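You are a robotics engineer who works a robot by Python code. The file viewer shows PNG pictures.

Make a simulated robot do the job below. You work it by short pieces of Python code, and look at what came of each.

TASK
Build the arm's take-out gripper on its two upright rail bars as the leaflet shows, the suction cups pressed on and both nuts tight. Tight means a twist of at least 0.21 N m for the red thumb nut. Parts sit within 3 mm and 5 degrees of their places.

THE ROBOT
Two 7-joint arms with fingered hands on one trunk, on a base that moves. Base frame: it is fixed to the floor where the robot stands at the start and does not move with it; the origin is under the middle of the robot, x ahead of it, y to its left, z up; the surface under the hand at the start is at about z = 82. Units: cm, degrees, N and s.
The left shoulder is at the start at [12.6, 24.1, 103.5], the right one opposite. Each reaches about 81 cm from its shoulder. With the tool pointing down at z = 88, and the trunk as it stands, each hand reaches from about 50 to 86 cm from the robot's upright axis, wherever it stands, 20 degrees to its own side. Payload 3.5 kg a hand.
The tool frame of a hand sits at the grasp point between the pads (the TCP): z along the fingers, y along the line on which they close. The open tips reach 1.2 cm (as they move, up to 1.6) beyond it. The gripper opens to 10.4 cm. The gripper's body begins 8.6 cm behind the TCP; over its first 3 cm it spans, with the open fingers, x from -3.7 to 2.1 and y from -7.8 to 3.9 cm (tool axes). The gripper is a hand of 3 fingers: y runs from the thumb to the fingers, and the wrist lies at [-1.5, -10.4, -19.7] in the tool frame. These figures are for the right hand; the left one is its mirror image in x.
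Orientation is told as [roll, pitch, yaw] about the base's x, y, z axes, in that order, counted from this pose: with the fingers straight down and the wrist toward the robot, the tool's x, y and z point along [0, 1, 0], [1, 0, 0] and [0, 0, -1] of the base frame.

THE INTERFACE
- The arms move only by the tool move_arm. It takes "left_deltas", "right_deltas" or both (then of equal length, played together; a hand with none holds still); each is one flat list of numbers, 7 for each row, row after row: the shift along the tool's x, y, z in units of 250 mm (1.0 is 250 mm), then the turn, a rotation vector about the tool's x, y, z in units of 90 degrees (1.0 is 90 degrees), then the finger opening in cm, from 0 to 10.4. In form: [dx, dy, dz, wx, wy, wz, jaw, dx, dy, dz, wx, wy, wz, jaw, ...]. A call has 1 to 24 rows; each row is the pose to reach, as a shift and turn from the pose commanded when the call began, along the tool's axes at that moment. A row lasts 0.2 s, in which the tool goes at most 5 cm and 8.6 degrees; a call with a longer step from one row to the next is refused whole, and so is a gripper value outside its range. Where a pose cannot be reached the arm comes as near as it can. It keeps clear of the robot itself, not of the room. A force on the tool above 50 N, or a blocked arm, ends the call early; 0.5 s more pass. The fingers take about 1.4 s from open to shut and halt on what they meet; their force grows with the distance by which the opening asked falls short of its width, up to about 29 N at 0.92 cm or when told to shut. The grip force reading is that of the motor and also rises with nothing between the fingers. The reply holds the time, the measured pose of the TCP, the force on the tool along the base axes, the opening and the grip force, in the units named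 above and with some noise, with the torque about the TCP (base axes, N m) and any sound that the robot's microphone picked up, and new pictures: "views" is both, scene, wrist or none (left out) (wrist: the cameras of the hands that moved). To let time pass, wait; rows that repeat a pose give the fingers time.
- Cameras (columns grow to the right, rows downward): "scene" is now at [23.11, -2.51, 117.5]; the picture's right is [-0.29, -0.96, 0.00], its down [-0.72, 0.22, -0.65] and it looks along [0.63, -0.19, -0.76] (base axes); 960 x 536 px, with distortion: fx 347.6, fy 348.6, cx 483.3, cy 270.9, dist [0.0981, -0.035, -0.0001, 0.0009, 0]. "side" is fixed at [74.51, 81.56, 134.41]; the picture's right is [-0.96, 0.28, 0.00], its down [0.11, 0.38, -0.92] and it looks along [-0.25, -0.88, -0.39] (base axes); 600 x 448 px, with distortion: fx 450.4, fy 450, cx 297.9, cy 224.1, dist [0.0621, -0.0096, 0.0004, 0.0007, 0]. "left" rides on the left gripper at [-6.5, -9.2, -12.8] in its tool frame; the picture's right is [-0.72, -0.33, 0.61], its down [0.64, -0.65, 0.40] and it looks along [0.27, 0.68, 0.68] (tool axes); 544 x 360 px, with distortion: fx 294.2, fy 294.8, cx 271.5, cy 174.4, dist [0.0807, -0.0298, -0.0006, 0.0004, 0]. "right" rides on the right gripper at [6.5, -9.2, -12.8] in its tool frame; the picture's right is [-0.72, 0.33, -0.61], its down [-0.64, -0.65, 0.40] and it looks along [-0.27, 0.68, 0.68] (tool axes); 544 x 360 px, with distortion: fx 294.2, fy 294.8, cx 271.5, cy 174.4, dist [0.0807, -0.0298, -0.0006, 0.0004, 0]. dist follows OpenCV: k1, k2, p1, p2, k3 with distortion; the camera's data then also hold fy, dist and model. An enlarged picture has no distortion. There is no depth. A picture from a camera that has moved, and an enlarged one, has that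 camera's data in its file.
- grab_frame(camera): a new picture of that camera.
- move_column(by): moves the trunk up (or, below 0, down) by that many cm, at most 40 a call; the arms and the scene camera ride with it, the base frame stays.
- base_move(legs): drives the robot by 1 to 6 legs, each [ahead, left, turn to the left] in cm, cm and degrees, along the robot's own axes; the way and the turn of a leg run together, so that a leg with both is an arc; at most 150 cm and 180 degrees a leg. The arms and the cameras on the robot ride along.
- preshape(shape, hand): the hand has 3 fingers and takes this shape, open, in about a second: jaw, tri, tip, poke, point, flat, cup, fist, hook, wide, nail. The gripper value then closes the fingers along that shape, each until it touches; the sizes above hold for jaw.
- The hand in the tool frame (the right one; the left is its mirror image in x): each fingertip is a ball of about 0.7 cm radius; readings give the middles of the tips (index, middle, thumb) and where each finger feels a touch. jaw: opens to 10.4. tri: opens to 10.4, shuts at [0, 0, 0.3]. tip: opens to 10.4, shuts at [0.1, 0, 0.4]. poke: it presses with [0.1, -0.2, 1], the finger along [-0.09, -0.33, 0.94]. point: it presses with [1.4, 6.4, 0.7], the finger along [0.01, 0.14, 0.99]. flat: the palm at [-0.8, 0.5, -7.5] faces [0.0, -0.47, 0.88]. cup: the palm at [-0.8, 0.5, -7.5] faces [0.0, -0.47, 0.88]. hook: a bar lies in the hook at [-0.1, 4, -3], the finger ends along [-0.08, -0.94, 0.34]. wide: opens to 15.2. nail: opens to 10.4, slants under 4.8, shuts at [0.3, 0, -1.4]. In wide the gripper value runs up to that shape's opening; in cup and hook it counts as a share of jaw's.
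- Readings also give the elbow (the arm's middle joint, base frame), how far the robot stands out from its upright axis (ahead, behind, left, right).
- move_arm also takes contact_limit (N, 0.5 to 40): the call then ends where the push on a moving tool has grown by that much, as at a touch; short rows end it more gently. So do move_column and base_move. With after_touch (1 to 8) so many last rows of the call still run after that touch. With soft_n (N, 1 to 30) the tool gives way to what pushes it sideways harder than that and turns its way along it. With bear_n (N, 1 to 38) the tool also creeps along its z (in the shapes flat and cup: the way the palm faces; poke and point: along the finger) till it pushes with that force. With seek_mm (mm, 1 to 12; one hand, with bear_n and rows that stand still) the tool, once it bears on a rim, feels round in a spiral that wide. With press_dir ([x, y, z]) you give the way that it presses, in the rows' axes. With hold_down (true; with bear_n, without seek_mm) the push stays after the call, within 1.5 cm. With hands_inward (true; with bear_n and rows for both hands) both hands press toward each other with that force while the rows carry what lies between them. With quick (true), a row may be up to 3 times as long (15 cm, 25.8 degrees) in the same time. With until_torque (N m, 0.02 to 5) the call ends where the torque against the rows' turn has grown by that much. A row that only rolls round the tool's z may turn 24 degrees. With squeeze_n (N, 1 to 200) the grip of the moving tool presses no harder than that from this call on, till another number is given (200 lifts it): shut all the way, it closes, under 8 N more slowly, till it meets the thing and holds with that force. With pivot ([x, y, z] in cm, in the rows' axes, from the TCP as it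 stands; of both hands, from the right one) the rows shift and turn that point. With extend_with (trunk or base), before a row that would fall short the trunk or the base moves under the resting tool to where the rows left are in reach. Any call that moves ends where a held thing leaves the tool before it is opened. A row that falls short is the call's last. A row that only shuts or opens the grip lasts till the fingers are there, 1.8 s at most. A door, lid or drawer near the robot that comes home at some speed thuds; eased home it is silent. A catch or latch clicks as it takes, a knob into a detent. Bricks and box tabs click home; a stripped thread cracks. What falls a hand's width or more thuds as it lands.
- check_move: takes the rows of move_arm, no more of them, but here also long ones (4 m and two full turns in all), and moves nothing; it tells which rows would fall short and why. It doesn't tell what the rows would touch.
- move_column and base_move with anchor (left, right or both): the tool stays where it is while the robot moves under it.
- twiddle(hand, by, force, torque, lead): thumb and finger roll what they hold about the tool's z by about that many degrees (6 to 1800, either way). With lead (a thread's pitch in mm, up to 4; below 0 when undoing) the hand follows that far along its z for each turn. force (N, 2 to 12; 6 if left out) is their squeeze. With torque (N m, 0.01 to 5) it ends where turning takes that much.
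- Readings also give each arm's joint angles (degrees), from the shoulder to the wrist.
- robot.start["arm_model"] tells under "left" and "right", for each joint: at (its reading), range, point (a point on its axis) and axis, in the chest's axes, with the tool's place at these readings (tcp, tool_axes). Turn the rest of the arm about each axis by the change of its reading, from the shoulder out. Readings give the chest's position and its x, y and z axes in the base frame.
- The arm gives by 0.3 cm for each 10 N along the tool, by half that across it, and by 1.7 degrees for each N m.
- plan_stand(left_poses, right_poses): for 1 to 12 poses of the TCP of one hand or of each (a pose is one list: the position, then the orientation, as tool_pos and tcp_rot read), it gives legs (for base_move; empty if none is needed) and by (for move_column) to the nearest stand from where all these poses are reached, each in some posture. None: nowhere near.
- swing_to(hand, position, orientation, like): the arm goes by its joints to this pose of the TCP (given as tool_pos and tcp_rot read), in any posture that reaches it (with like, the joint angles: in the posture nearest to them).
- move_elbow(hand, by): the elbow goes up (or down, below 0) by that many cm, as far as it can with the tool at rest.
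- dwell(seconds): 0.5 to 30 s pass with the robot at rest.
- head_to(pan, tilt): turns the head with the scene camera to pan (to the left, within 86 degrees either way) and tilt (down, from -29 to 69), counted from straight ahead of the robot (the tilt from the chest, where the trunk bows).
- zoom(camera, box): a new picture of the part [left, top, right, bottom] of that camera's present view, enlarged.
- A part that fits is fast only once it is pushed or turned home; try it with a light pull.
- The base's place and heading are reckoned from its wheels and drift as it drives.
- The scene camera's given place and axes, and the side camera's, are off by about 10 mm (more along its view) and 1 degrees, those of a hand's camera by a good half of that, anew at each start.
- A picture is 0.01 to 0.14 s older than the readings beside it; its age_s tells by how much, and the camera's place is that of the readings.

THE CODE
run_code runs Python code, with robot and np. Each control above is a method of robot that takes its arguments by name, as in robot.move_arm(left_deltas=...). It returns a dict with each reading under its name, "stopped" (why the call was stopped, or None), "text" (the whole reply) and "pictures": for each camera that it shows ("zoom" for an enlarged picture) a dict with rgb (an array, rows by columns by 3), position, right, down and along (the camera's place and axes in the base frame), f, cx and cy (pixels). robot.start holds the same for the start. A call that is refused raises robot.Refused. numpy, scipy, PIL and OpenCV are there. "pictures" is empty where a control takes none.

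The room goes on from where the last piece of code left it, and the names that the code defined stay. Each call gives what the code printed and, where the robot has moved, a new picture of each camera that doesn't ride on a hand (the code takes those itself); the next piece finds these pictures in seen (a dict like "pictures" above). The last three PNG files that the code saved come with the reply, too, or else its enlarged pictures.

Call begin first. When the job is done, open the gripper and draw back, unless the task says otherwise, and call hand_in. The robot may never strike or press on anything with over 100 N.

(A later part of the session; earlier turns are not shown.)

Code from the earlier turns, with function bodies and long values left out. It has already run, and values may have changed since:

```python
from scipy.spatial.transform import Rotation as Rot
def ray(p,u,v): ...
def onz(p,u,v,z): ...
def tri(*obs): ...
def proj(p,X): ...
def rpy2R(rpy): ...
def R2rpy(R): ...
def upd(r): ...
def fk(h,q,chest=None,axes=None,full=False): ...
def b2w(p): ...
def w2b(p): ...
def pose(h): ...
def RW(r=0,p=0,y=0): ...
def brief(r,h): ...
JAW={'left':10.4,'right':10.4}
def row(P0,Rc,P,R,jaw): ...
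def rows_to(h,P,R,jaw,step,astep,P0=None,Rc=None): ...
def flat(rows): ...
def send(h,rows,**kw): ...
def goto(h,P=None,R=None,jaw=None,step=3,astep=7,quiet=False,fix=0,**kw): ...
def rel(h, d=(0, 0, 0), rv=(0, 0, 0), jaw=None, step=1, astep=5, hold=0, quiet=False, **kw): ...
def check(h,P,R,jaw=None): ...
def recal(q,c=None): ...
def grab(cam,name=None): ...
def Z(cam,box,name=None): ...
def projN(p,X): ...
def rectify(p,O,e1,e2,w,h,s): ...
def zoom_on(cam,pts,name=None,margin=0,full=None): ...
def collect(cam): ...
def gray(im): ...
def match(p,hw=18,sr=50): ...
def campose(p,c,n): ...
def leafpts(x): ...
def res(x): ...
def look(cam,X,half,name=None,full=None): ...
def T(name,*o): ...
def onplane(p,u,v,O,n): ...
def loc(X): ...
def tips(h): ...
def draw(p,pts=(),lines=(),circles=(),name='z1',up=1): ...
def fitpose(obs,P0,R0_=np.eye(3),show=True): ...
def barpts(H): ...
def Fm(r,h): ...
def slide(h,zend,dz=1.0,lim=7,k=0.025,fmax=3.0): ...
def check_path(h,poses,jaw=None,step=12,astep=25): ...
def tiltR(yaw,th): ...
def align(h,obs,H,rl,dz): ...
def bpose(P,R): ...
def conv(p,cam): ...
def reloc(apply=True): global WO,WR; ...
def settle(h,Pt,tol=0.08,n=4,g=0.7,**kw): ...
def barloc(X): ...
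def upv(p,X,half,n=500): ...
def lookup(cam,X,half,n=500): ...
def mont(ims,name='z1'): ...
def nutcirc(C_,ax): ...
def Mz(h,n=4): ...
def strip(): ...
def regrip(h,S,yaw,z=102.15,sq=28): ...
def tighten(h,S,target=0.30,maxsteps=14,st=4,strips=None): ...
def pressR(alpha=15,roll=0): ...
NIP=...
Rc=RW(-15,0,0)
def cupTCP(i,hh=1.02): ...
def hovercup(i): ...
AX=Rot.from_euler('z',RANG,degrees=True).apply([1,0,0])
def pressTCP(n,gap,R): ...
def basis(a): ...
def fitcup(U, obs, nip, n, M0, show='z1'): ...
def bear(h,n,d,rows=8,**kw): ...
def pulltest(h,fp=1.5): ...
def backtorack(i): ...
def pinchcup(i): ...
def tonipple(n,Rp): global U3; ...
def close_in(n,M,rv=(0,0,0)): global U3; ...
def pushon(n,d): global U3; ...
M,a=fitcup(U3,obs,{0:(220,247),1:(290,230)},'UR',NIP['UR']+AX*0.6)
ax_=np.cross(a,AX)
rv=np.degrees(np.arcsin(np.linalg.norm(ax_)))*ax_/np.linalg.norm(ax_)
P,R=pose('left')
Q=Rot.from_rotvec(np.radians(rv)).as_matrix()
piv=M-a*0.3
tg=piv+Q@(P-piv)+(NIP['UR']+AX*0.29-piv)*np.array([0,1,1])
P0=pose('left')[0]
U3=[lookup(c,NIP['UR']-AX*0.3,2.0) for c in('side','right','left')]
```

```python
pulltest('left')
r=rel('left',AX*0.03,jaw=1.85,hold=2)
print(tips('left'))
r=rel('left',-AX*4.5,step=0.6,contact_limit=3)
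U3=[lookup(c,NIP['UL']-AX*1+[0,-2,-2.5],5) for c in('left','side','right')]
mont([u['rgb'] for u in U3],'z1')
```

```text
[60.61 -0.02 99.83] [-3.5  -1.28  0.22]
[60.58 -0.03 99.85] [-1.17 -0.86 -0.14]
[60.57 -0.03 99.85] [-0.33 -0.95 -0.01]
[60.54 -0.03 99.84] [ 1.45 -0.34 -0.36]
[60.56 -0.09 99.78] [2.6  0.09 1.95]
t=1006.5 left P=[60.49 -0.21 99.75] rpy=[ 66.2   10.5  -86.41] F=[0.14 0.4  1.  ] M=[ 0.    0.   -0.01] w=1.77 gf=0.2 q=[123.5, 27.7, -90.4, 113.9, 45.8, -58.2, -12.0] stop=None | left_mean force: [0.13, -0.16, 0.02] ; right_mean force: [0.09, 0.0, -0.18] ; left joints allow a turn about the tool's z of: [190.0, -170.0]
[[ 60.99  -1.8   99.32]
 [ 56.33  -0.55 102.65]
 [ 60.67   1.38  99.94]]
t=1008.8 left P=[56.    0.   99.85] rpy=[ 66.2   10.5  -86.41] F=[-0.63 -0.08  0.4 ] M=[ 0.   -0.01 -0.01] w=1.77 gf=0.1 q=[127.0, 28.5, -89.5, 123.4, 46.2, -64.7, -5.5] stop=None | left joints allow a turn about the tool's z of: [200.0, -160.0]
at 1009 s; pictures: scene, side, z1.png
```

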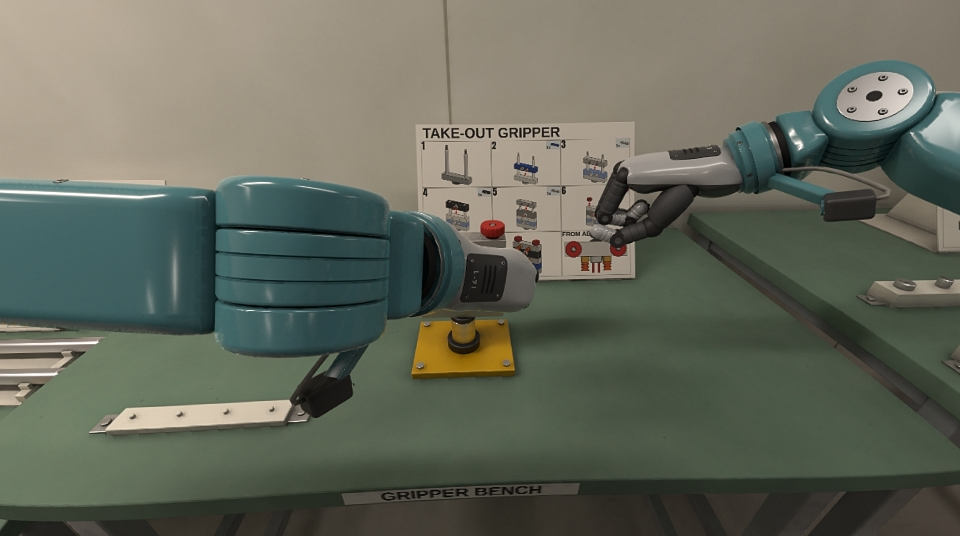

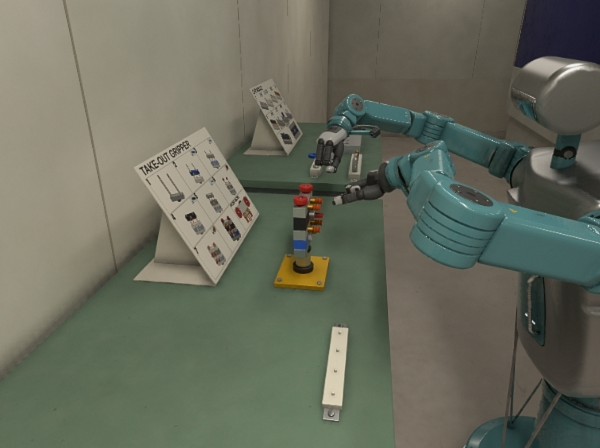

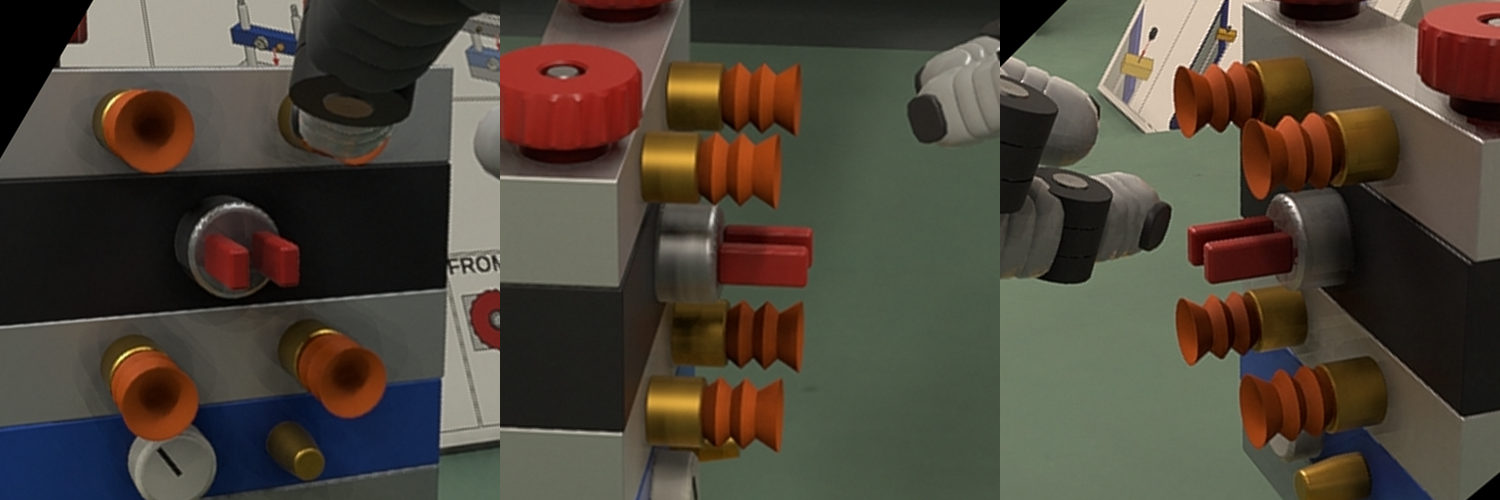

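```python
goto('left',[53,12,100],pressR(20,0),step=2,quiet=True)
r=goto('left',[48,28,102],Rc,step=2,astep=6)
r=rel('right',(-6,-12,3),step=2)
upd(robot.head_to(pan=0,tilt=25))
f=grab('scene')
a_=look('scene',[63,2,95.5],10,'z1')
b_=look('side',[62.5,2,95.5],10,'z2')
c=projN(f,[63,2,95.5]);print(c)
```

```text
t=1015.2 left P=[ 48.02  28.04 102.22] rpy=[-15.    -0.3    0.19] F=[-0.31 -0.04  0.  ] M=[ 0.02 -0.    0.01] w=1.77 gf=0.0 q=[125.4, 74.7, -70.1, 119.7, 93.7, -84.3, 53.2] stop=None | left joints allow a turn about the tool's z of: [130.0, -140.0]
t=1017.0 right P=[ 55.06 -27.08 103.29] rpy=[  0.   -24.9   69.79] F=[ 0.27 -0.09  0.5 ] M=[-0.    0.01 -0.01] w=9.6 gf=0.0 q=[121.3, 65.4, -81.2, 85.5, 139.8, -68.3, -49.0] stop=None | right joints allow a turn about the tool's z of: [220.0, -60.0]
[461.88 315.29]
at 1018 s; pictures: scene, side, z1.png, z2.png
```

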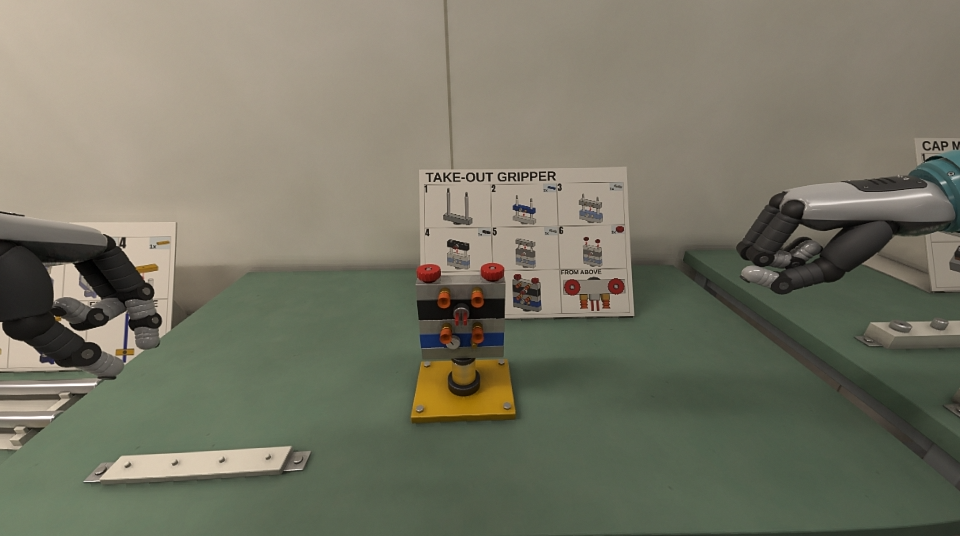

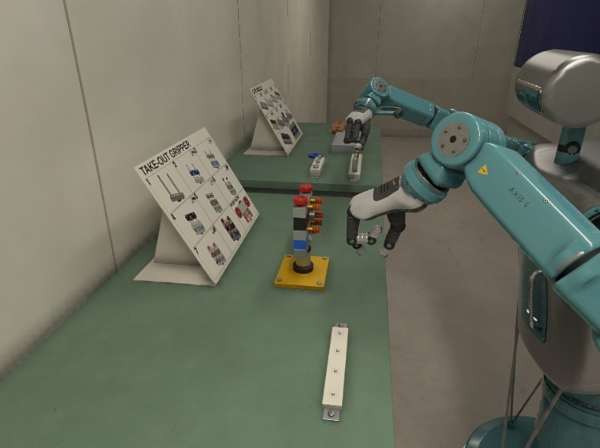

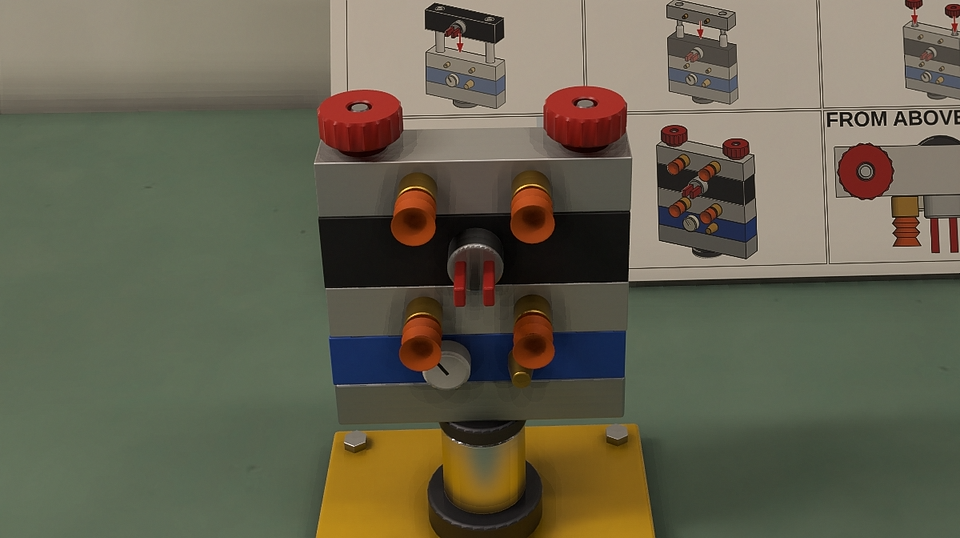

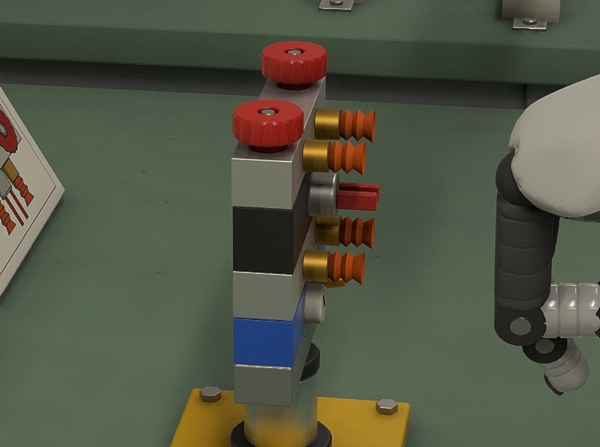

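```python
r=rel('left',(-4,3,3),step=2,quiet=True)
upd(robot.preshape(shape='jaw',hand='left'));upd(robot.preshape(shape='jaw',hand='right'))
JAW['left']=JAW['right']=10.4
r=rel('left',jaw=10.4,hold=2);r=rel('right',(-5,-3,0),jaw=10.4,hold=2)
upd(robot.dwell(seconds=3))
Z('scene',[495,262,640,322],'z1')
look('scene',[63,2,96],8,'z2')
upd(robot.head_to(pan=0,tilt=35))
```

```text
t=1021.8 left P=[ 44.07  31.18 105.19] rpy=[-15.    -0.2   -0.01] F=[-0.09  0.4   0.6 ] M=[0. 0. 0.] w=9.68 gf=0.0 q=[128.9, 80.3, -65.5, 119.9, 100.4, -90.5, 49.1] stop=None | left_mean force: [0.1, 0.14, -0.05] ; right_mean force: [-0.15, 0.11, -0.08] ; left joints allow a turn about the tool's z of: [120.0, -90.0]
t=1023.5 right P=[ 50.13 -29.86 103.26] rpy=[  0.   -24.9   69.69] F=[0.14 0.18 0.1 ] M=[0.   0.   0.02] w=9.89 gf=0.1 q=[120.8, 75.4, -78.6, 93.9, 141.1, -70.8, -48.1] stop=None | left_mean force: [-0.15, 0.18, 0.13] ; right_mean force: [-0.51, -0.05, -0.13] ; right joints allow a turn about the tool's z of: [230.0, -70.0]
at 1029 s; pictures: scene, side, z1.png, z2.png
```

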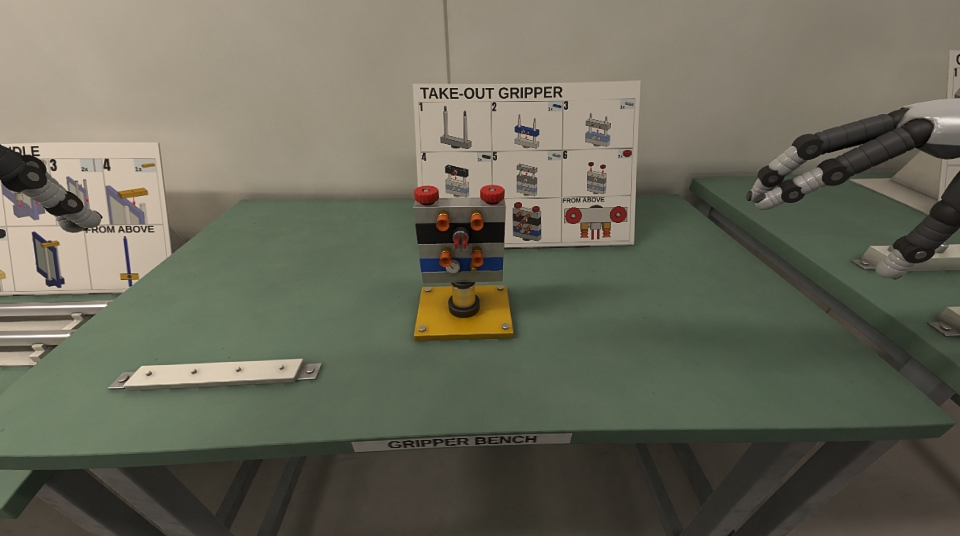

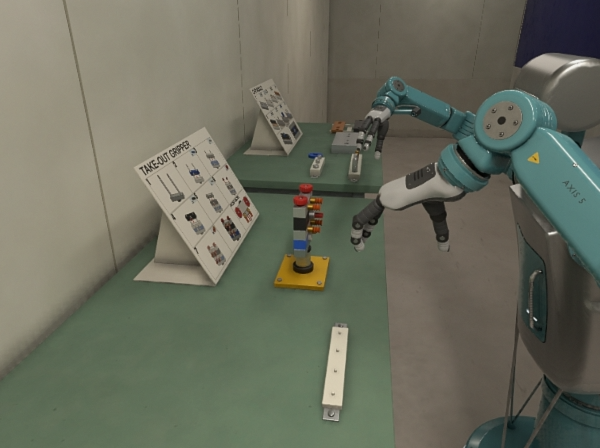

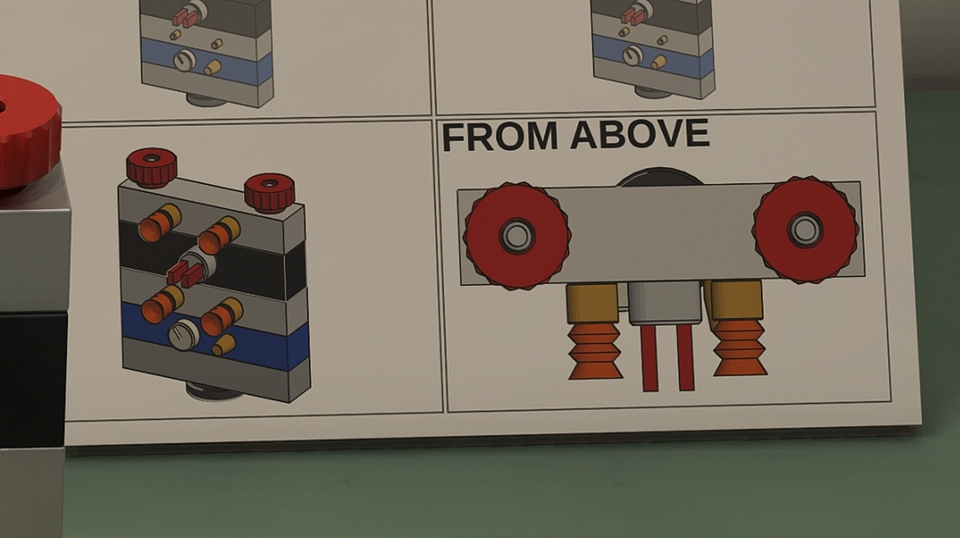

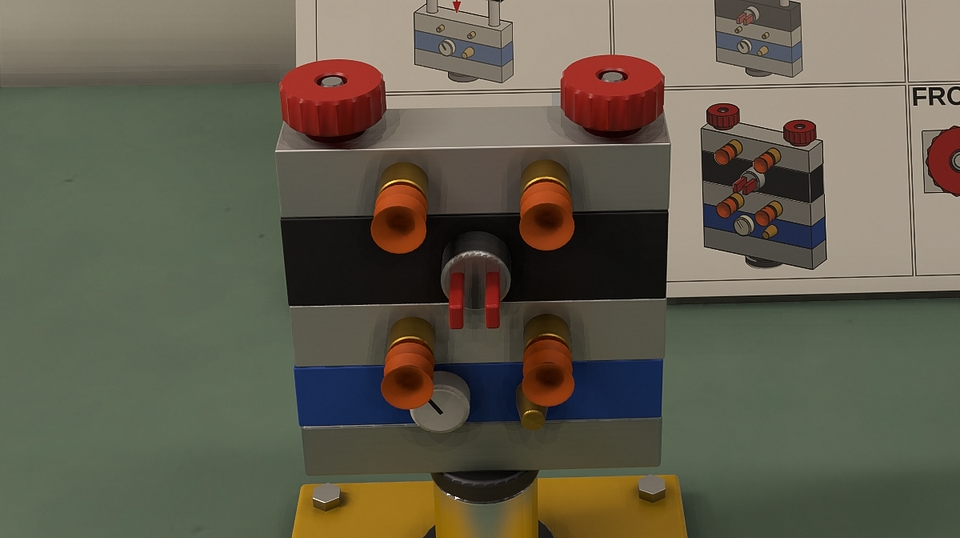

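Request:
hand_in()

```text
Handed in.
```

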